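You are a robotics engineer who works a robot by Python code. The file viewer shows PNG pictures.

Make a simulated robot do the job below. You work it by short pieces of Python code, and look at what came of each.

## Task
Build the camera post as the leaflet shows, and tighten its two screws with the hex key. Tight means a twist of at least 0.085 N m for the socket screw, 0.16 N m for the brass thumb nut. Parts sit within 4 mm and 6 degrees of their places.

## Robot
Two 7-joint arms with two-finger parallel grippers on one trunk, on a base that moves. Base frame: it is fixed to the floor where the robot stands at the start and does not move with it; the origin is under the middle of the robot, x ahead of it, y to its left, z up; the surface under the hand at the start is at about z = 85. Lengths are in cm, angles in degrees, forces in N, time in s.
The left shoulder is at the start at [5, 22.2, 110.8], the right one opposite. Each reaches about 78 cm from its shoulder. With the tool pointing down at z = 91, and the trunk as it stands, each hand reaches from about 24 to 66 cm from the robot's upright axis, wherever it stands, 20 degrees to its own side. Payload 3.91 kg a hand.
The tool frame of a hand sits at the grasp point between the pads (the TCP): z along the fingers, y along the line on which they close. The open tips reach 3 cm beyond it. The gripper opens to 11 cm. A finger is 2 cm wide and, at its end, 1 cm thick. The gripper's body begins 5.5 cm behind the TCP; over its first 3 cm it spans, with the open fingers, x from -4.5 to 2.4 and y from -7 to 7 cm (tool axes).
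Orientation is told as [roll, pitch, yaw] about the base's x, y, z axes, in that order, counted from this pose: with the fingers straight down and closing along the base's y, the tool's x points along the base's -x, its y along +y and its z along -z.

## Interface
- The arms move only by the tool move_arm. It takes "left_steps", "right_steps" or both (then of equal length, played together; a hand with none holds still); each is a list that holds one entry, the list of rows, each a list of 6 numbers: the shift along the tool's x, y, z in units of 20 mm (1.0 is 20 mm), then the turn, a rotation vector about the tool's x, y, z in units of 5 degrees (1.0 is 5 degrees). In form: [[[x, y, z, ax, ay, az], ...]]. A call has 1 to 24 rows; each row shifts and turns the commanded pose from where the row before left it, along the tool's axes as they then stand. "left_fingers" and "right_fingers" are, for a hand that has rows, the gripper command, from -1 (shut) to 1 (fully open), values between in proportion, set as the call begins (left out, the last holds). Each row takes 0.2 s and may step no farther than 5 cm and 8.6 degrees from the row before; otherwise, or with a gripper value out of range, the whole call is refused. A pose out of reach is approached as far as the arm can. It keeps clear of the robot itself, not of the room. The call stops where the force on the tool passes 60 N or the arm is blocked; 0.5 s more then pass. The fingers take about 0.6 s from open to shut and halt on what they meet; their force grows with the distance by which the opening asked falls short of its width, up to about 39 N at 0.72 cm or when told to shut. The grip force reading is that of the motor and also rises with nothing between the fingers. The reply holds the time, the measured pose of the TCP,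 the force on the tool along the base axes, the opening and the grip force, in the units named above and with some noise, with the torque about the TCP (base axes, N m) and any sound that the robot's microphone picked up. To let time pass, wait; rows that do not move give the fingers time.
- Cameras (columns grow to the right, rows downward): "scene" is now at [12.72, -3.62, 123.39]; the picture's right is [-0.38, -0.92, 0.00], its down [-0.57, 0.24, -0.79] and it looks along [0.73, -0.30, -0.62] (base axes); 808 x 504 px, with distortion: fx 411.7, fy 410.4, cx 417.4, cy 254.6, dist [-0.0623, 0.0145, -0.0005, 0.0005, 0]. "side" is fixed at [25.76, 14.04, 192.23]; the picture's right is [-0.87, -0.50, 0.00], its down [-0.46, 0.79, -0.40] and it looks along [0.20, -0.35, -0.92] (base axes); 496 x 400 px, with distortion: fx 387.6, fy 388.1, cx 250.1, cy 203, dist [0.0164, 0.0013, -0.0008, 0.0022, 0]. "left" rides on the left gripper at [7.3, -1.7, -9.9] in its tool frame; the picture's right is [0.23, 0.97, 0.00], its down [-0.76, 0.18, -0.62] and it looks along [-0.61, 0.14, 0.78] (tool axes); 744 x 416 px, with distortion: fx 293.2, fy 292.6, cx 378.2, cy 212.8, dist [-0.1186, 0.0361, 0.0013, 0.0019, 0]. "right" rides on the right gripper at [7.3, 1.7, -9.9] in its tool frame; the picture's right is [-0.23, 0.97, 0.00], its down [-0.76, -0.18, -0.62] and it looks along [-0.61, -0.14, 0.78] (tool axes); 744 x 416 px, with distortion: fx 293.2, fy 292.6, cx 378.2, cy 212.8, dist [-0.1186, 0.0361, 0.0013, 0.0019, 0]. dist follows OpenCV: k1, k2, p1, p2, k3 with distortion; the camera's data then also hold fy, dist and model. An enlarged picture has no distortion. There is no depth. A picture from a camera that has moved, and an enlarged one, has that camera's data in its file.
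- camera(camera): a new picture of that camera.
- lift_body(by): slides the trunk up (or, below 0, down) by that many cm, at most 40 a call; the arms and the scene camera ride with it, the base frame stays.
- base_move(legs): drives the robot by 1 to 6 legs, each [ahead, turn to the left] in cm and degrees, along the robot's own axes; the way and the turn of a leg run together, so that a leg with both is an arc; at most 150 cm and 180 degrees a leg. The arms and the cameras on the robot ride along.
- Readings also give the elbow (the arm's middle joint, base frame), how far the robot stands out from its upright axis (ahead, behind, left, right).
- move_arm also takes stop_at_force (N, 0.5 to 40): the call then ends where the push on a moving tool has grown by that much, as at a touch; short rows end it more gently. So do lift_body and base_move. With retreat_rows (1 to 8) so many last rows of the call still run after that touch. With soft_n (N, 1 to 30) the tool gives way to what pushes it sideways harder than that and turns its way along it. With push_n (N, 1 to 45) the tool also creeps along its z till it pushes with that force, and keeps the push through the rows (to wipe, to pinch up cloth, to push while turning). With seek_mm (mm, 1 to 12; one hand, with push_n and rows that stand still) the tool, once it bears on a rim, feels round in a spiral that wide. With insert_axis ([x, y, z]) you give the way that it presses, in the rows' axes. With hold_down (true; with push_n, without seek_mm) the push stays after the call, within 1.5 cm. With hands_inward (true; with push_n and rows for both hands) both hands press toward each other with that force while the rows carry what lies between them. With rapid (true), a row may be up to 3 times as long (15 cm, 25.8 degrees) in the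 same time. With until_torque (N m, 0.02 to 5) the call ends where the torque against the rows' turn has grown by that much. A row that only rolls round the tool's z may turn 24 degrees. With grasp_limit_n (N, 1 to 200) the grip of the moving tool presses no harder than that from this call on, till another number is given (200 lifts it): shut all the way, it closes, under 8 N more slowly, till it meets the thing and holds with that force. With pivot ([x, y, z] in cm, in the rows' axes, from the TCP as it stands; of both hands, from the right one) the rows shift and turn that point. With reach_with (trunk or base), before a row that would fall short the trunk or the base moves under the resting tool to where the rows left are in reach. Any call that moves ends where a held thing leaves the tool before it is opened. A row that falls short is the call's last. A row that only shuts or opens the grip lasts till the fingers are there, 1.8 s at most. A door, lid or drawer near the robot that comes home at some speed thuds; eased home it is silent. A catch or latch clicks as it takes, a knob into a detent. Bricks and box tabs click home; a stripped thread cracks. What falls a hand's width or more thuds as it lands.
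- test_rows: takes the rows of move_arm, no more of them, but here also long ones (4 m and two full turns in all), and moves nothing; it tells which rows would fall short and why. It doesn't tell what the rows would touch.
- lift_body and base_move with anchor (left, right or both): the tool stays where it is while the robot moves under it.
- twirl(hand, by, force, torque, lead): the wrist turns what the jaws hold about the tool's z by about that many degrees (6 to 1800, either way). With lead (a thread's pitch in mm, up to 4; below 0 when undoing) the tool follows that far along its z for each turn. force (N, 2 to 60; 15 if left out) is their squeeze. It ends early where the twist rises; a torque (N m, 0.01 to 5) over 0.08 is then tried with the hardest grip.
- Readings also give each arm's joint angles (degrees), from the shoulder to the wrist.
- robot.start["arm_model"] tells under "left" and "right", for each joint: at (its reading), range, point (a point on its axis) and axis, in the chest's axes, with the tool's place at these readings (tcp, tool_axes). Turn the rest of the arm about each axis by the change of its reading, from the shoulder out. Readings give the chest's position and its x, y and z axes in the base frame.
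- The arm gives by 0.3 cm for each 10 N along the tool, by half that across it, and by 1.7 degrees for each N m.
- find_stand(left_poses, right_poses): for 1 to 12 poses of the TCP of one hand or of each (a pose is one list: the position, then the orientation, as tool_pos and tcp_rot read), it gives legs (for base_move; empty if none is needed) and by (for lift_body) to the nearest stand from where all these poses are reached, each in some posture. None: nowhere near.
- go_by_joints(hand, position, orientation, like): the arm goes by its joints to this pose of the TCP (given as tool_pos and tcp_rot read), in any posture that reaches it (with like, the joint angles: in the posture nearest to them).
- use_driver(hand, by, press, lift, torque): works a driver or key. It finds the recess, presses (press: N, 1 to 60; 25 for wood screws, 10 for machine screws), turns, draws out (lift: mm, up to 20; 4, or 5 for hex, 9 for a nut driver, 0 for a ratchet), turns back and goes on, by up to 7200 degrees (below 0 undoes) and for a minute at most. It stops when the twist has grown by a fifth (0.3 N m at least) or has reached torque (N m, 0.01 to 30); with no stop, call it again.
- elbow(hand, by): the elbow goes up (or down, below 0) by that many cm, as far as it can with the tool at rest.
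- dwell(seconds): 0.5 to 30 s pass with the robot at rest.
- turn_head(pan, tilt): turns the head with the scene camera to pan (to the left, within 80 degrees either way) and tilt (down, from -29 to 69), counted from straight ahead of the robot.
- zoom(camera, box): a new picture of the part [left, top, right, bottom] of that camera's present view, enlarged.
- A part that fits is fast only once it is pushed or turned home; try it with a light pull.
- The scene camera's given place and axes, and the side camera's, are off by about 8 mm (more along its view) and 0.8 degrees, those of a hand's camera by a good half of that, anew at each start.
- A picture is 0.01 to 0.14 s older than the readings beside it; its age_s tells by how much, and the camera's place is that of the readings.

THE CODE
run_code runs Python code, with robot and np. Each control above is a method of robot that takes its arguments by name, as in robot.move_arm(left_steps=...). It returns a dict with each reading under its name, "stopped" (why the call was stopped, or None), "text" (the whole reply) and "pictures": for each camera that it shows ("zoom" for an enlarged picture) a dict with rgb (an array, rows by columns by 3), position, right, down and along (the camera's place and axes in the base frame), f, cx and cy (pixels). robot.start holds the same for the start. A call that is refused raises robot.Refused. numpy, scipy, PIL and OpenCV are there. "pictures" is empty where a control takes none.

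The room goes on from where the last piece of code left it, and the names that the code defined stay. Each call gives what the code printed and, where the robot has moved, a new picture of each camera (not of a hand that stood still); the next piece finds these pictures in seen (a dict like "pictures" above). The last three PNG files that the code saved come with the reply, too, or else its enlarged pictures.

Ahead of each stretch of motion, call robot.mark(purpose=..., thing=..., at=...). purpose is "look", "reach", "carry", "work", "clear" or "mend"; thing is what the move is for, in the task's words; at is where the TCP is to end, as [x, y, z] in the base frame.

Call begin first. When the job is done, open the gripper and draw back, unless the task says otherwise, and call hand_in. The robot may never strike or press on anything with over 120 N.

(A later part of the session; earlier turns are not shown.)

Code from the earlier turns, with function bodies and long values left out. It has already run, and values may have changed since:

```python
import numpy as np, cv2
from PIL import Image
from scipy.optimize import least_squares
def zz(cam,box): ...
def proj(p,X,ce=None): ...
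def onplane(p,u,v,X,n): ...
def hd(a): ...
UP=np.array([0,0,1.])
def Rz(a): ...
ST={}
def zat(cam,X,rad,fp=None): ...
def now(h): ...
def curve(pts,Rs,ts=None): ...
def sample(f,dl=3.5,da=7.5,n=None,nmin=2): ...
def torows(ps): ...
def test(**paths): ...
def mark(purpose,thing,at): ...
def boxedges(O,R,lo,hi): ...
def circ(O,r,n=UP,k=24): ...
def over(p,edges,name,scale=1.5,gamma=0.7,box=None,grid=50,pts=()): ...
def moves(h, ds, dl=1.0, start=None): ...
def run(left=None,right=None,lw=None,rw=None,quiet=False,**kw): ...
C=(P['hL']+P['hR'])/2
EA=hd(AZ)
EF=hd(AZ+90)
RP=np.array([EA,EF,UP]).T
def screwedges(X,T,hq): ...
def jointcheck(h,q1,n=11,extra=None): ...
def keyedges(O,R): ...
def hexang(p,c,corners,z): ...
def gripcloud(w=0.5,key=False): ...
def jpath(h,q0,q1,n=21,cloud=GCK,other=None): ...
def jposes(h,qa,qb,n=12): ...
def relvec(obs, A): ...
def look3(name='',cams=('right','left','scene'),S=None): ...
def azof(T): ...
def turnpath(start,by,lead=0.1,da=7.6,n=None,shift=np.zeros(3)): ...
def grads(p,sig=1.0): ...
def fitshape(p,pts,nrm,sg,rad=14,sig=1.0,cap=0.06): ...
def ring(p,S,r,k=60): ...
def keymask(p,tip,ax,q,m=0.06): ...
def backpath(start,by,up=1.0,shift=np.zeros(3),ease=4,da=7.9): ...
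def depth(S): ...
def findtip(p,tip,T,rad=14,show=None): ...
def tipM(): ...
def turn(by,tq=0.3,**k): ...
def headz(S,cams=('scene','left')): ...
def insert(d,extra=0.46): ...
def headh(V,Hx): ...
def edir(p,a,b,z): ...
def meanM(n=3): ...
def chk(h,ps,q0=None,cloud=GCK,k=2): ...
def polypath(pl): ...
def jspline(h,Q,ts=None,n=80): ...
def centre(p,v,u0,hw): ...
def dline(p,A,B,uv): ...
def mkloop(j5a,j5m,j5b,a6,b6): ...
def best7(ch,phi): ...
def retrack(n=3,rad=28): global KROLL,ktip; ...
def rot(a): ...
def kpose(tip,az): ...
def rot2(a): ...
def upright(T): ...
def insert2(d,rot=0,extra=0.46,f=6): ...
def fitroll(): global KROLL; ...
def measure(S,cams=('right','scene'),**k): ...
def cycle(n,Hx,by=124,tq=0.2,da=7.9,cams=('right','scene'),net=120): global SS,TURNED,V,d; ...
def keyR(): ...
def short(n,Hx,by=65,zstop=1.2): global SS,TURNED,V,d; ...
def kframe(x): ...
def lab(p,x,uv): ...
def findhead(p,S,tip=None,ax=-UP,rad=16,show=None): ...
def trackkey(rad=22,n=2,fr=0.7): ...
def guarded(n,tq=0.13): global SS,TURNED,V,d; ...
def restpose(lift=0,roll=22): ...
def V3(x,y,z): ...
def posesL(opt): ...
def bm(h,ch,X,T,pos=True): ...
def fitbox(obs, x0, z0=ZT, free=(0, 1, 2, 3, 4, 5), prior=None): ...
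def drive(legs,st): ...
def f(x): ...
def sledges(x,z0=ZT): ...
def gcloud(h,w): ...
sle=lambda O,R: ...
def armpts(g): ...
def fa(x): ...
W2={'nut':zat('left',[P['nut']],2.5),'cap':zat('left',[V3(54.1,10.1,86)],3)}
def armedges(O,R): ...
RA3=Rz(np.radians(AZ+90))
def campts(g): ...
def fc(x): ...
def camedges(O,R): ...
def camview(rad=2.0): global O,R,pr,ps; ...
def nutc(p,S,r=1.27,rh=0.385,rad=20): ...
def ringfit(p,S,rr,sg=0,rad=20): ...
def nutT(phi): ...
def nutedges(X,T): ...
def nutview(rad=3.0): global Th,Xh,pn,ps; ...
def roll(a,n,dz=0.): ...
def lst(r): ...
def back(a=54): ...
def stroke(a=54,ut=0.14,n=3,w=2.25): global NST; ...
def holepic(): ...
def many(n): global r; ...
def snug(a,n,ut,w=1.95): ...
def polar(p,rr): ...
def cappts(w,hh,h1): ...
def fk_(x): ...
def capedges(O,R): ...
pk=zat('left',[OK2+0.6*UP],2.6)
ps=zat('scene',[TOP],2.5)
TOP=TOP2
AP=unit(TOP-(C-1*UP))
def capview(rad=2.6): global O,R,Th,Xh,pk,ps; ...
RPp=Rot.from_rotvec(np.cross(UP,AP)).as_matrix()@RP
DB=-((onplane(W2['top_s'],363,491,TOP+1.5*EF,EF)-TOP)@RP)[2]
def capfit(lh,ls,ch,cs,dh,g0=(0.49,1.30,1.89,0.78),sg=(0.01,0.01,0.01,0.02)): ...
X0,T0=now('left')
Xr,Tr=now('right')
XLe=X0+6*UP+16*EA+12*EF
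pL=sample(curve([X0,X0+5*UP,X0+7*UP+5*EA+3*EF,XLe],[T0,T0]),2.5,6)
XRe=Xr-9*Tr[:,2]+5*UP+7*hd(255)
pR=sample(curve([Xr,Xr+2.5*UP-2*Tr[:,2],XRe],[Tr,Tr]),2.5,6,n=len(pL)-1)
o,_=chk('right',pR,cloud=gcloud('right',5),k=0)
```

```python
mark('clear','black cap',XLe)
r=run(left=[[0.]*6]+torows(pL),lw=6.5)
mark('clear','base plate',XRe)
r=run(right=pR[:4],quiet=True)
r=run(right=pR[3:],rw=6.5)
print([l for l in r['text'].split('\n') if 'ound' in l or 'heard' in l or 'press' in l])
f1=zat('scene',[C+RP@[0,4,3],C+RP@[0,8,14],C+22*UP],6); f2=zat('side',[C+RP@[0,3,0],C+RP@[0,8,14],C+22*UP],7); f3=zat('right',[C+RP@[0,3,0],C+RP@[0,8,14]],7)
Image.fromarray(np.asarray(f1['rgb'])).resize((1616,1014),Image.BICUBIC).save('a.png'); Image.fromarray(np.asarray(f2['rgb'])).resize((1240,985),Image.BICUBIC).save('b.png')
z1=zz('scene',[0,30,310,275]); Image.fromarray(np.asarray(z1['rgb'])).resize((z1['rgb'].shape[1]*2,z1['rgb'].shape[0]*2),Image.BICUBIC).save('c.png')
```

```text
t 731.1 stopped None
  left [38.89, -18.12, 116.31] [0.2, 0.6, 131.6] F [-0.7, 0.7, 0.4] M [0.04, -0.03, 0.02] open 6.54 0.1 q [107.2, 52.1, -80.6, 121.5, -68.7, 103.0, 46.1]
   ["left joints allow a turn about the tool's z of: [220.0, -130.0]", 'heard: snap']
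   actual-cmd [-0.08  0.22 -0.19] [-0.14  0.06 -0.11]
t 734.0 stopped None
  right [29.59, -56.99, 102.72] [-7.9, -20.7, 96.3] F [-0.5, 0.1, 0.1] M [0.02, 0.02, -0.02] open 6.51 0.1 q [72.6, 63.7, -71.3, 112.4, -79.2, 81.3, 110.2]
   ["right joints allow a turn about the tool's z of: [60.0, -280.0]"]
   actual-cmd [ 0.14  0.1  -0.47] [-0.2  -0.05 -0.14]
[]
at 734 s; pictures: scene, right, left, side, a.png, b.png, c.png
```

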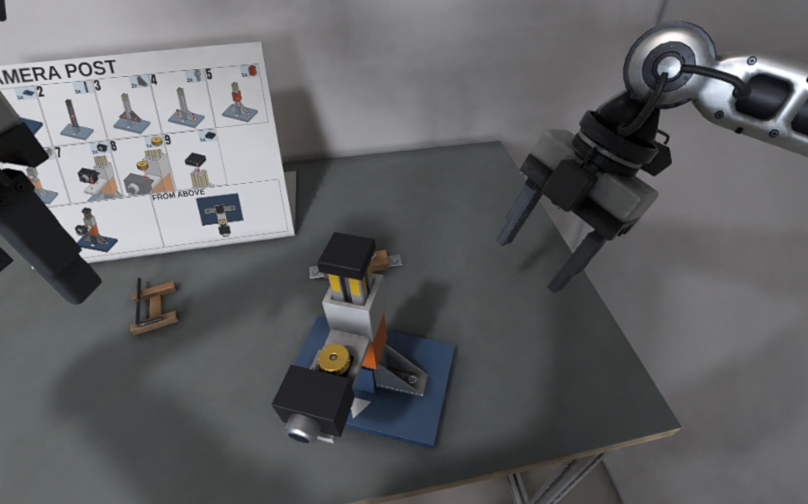

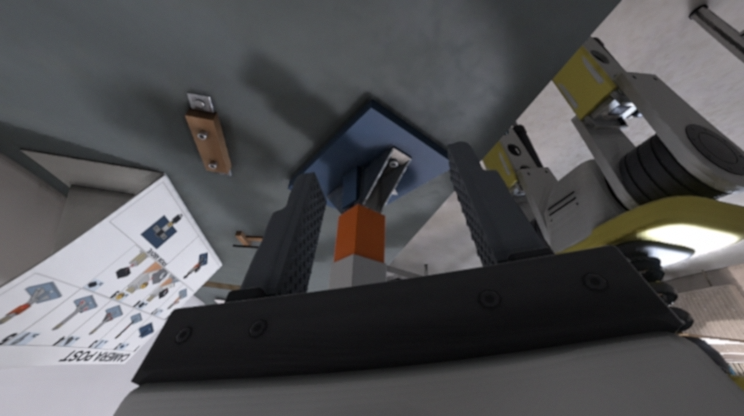

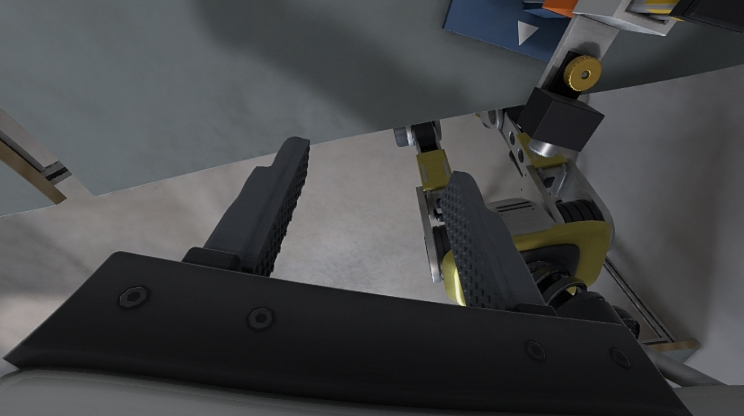

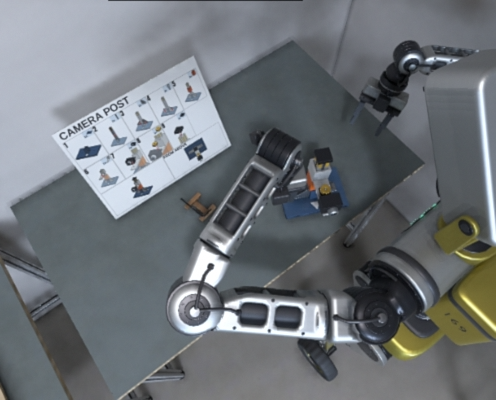

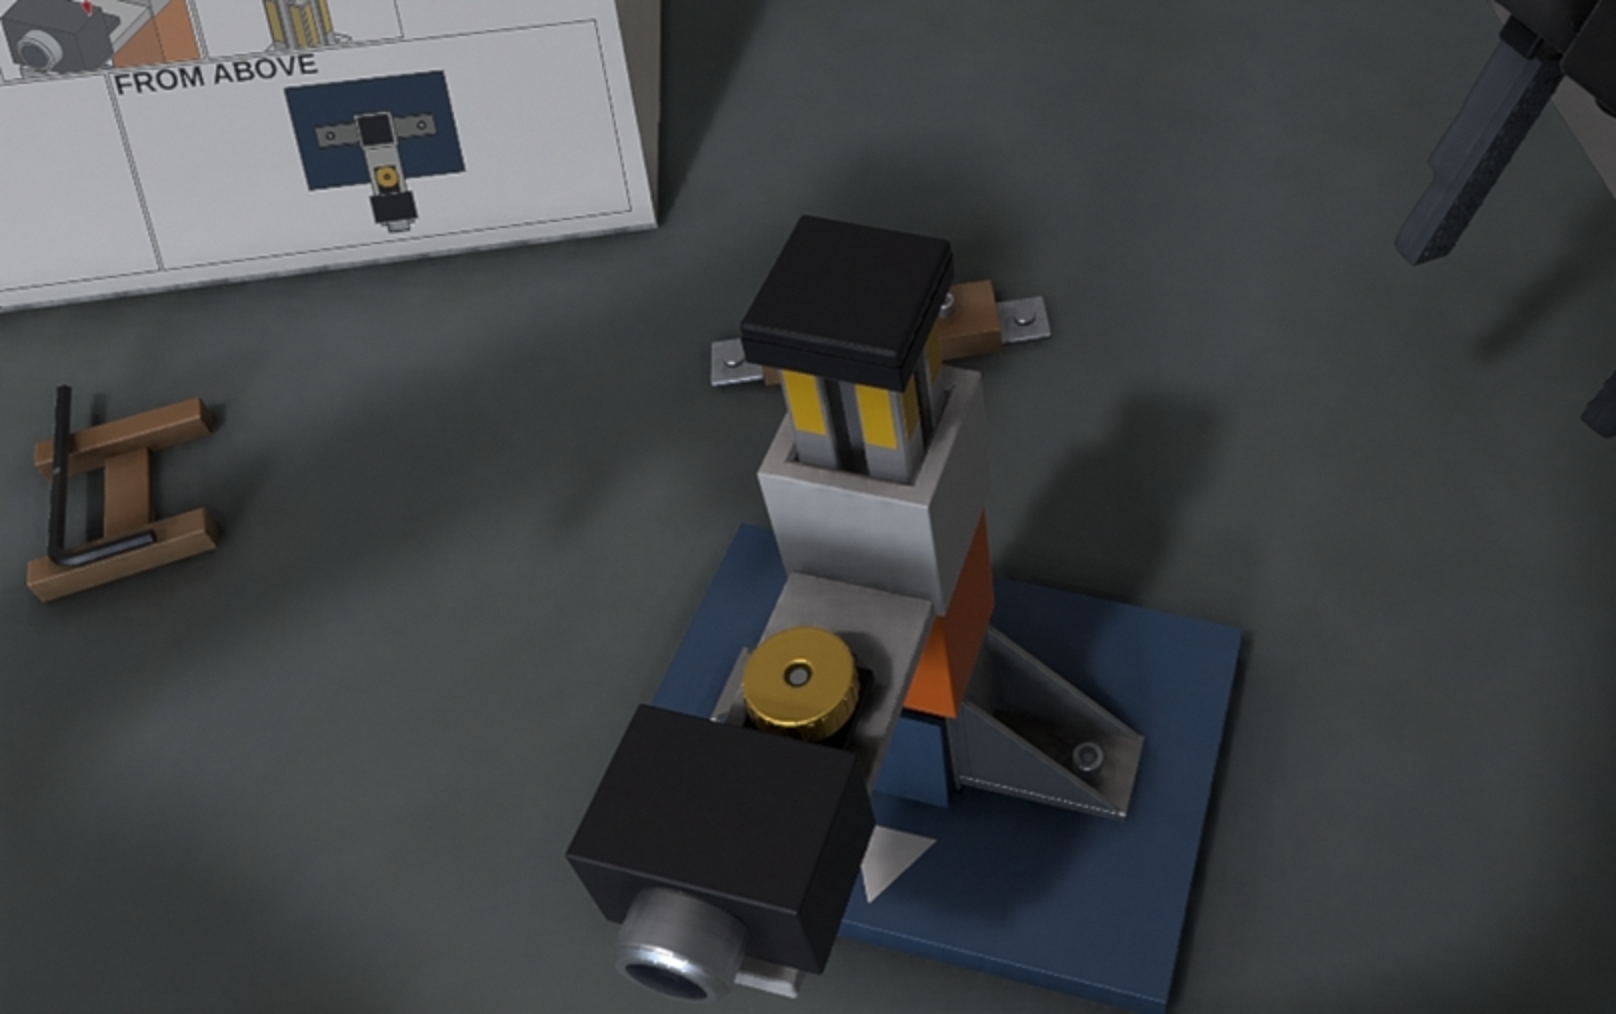

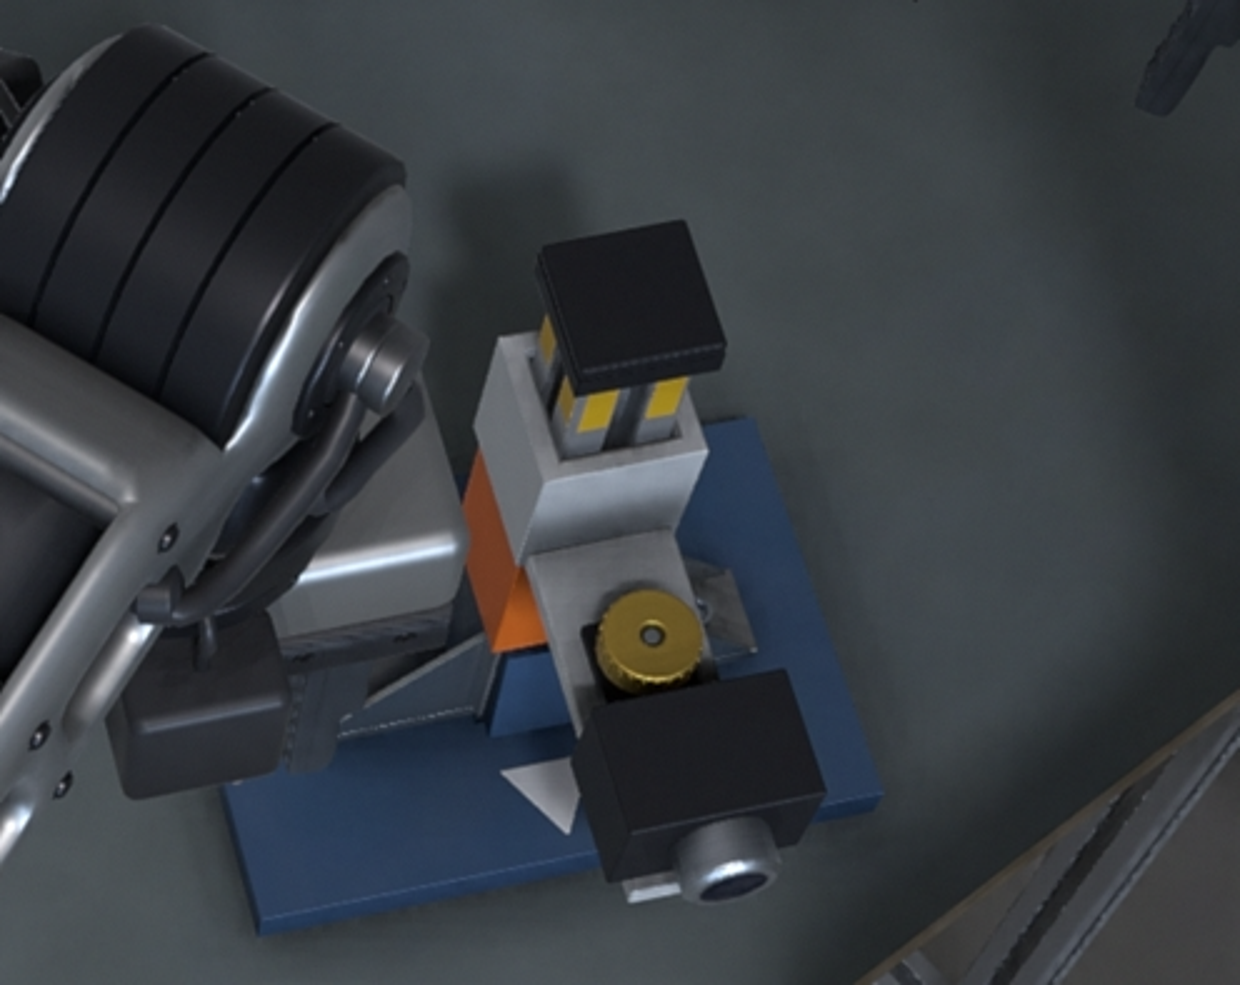

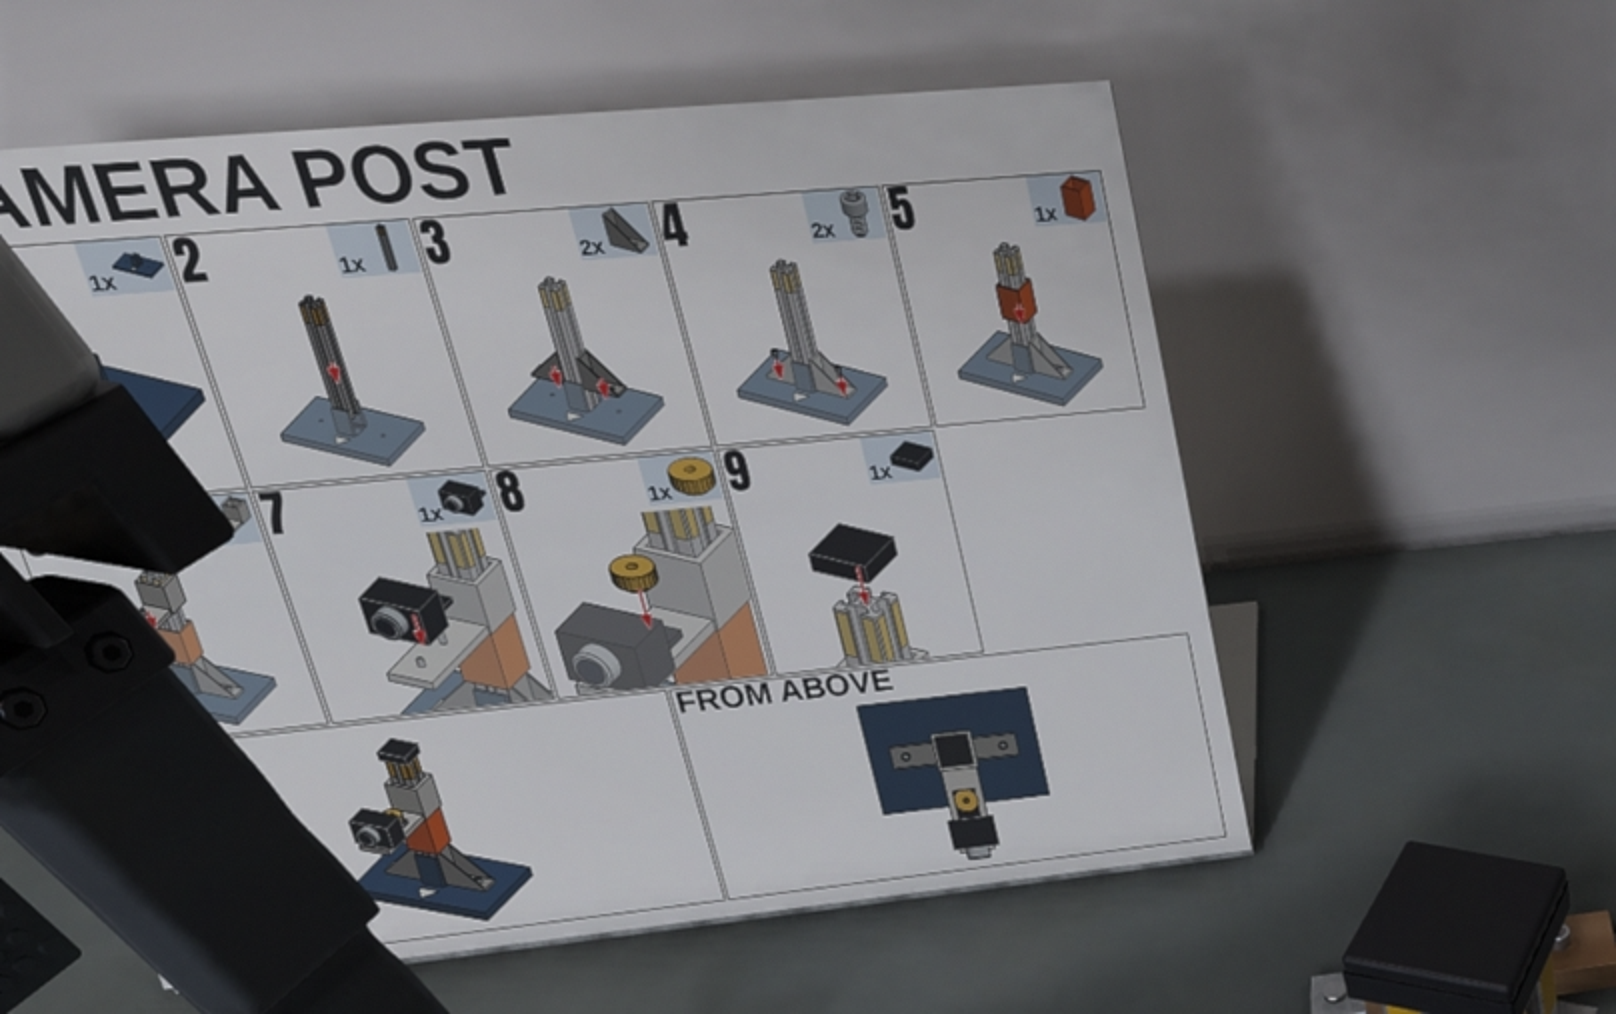

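```python
print({k:v for k,v in ST.items() if 'heard' in k or 'sound' in k})
ps=zat('scene',[TOP+0.5*UP],2.6)
Oc=TOP-0.8*AP
over(ps,boxedges(Oc,RPp,[-1.89,-1.89,0],[1.89,1.89,.79])+boxedges(TOP,RPp,[-1.3,1.5,-3.48],[1.3,1.5,-.23]),'a.png',2,0.55)
Oa=C+11.6*UP
p1=zat('scene',[C+RP@[0,0,16],C+RP@[0,12,12],C+RP@[-7,0,0]],3.5); e=armedges(Oa,RA3)+camedges(Oa+RA3@[10,0,.75],RA3)+circ(Oa+RA3@[6,0,2.57],1.27)
over(p1,e+boxedges(C,RP,[-9.45,-6.5,-1.5],[9.45,6.5,0]),'b.png',2,0.6)
p2_=zat('left',[C+RP@[0,7,14]],5.5); Image.fromarray((255*(np.asarray(p2_['rgb'])/255.)**0.6).astype(np.uint8)).resize((1488,834),Image.BICUBIC).save('c.png')
```

```text
{'heard': 'snap'}
at 734 s; pictures: a.png, b.png, c.png
```

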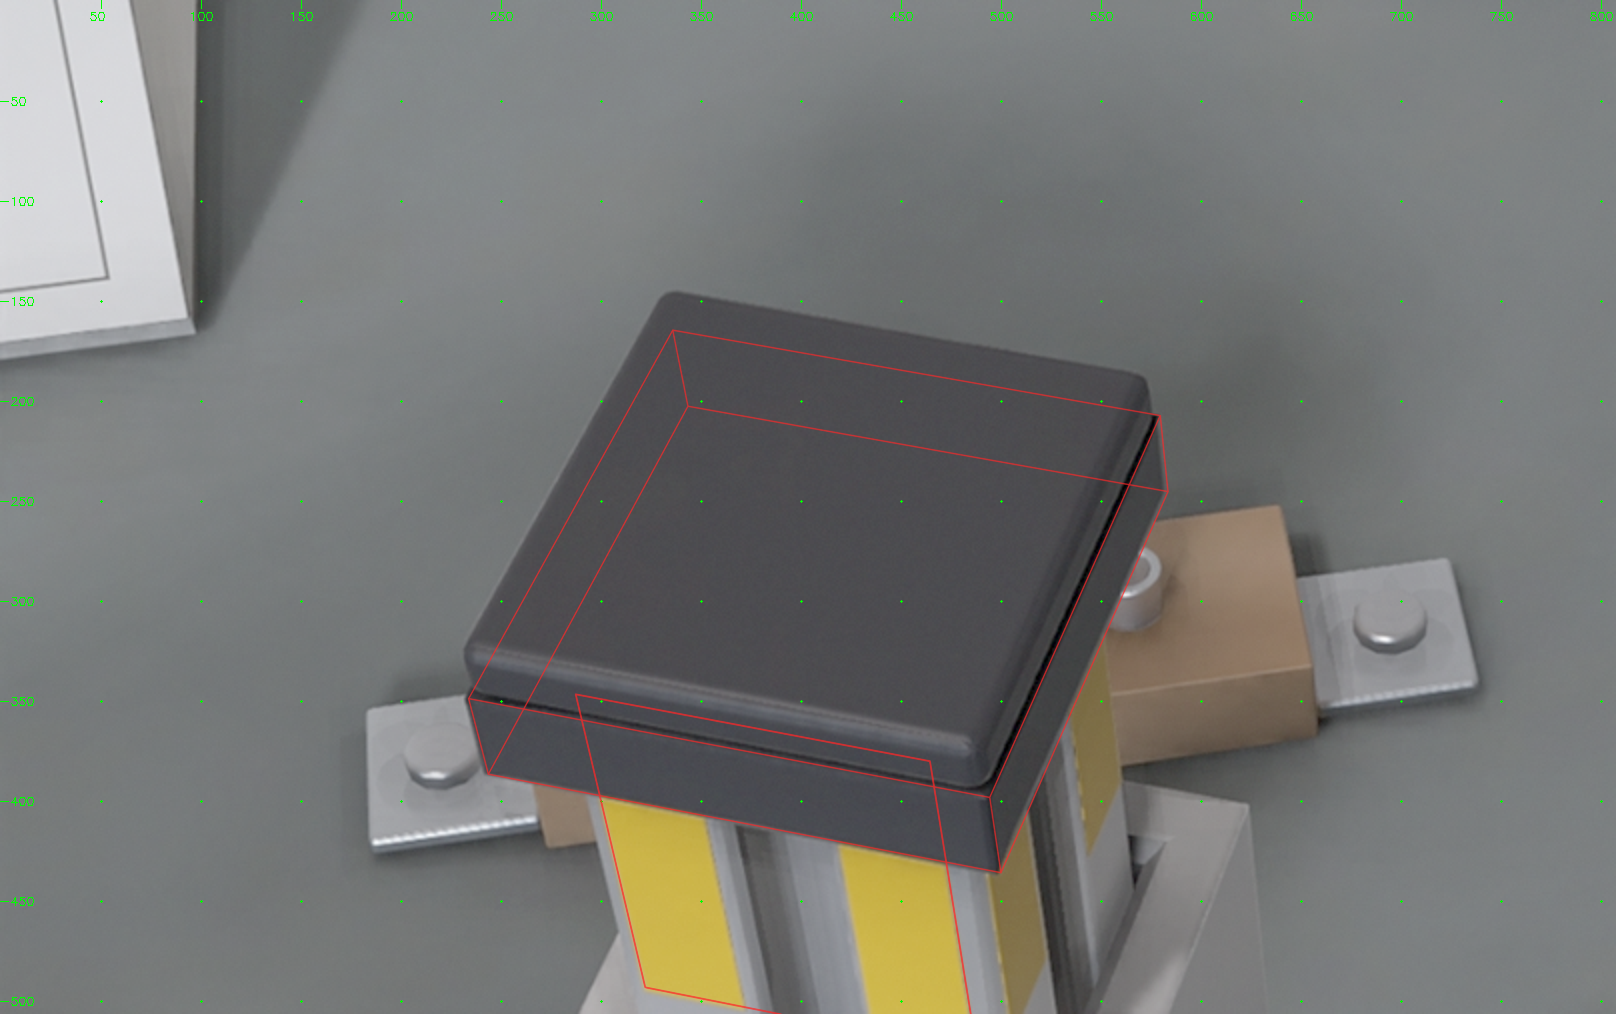

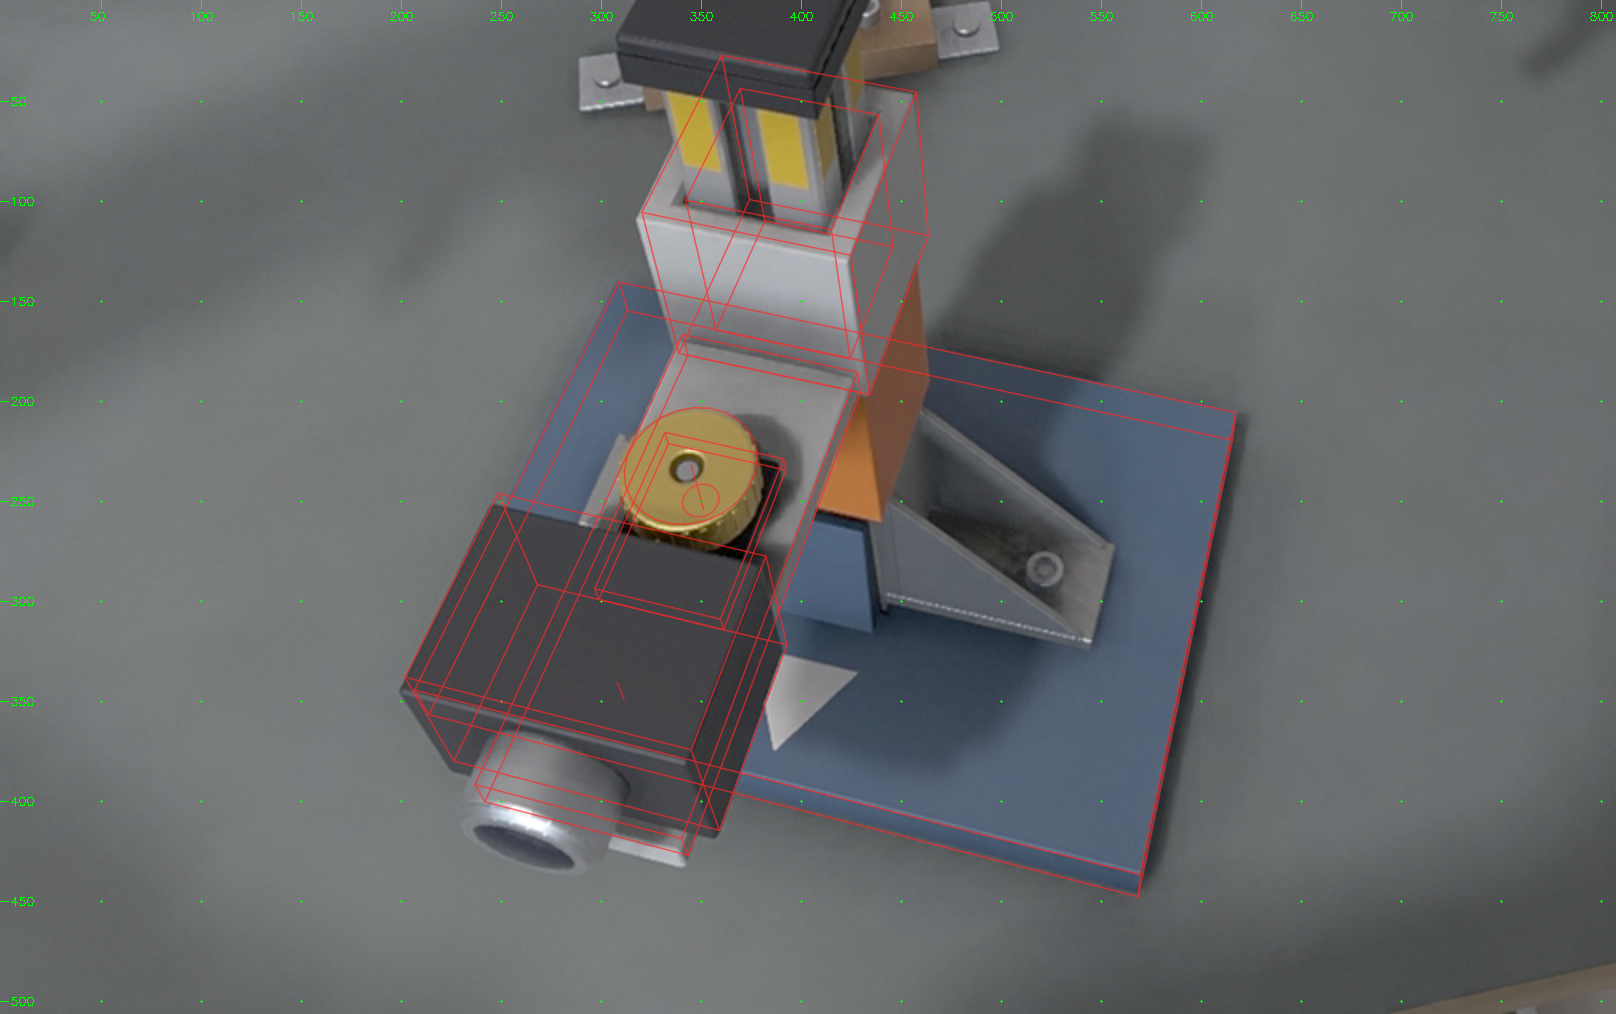

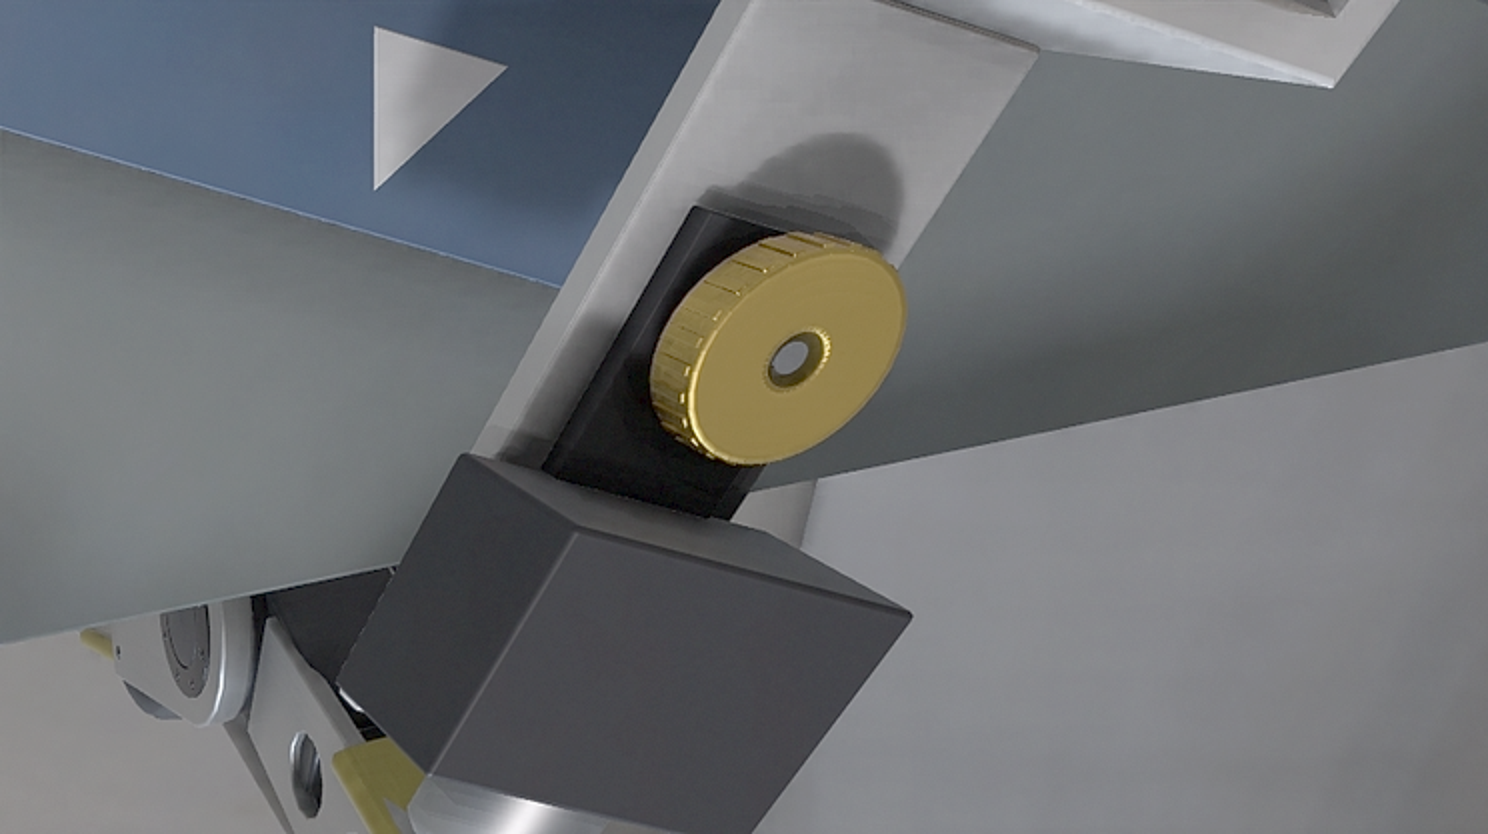

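Request:
hand_in()

```text
Handed in.
```

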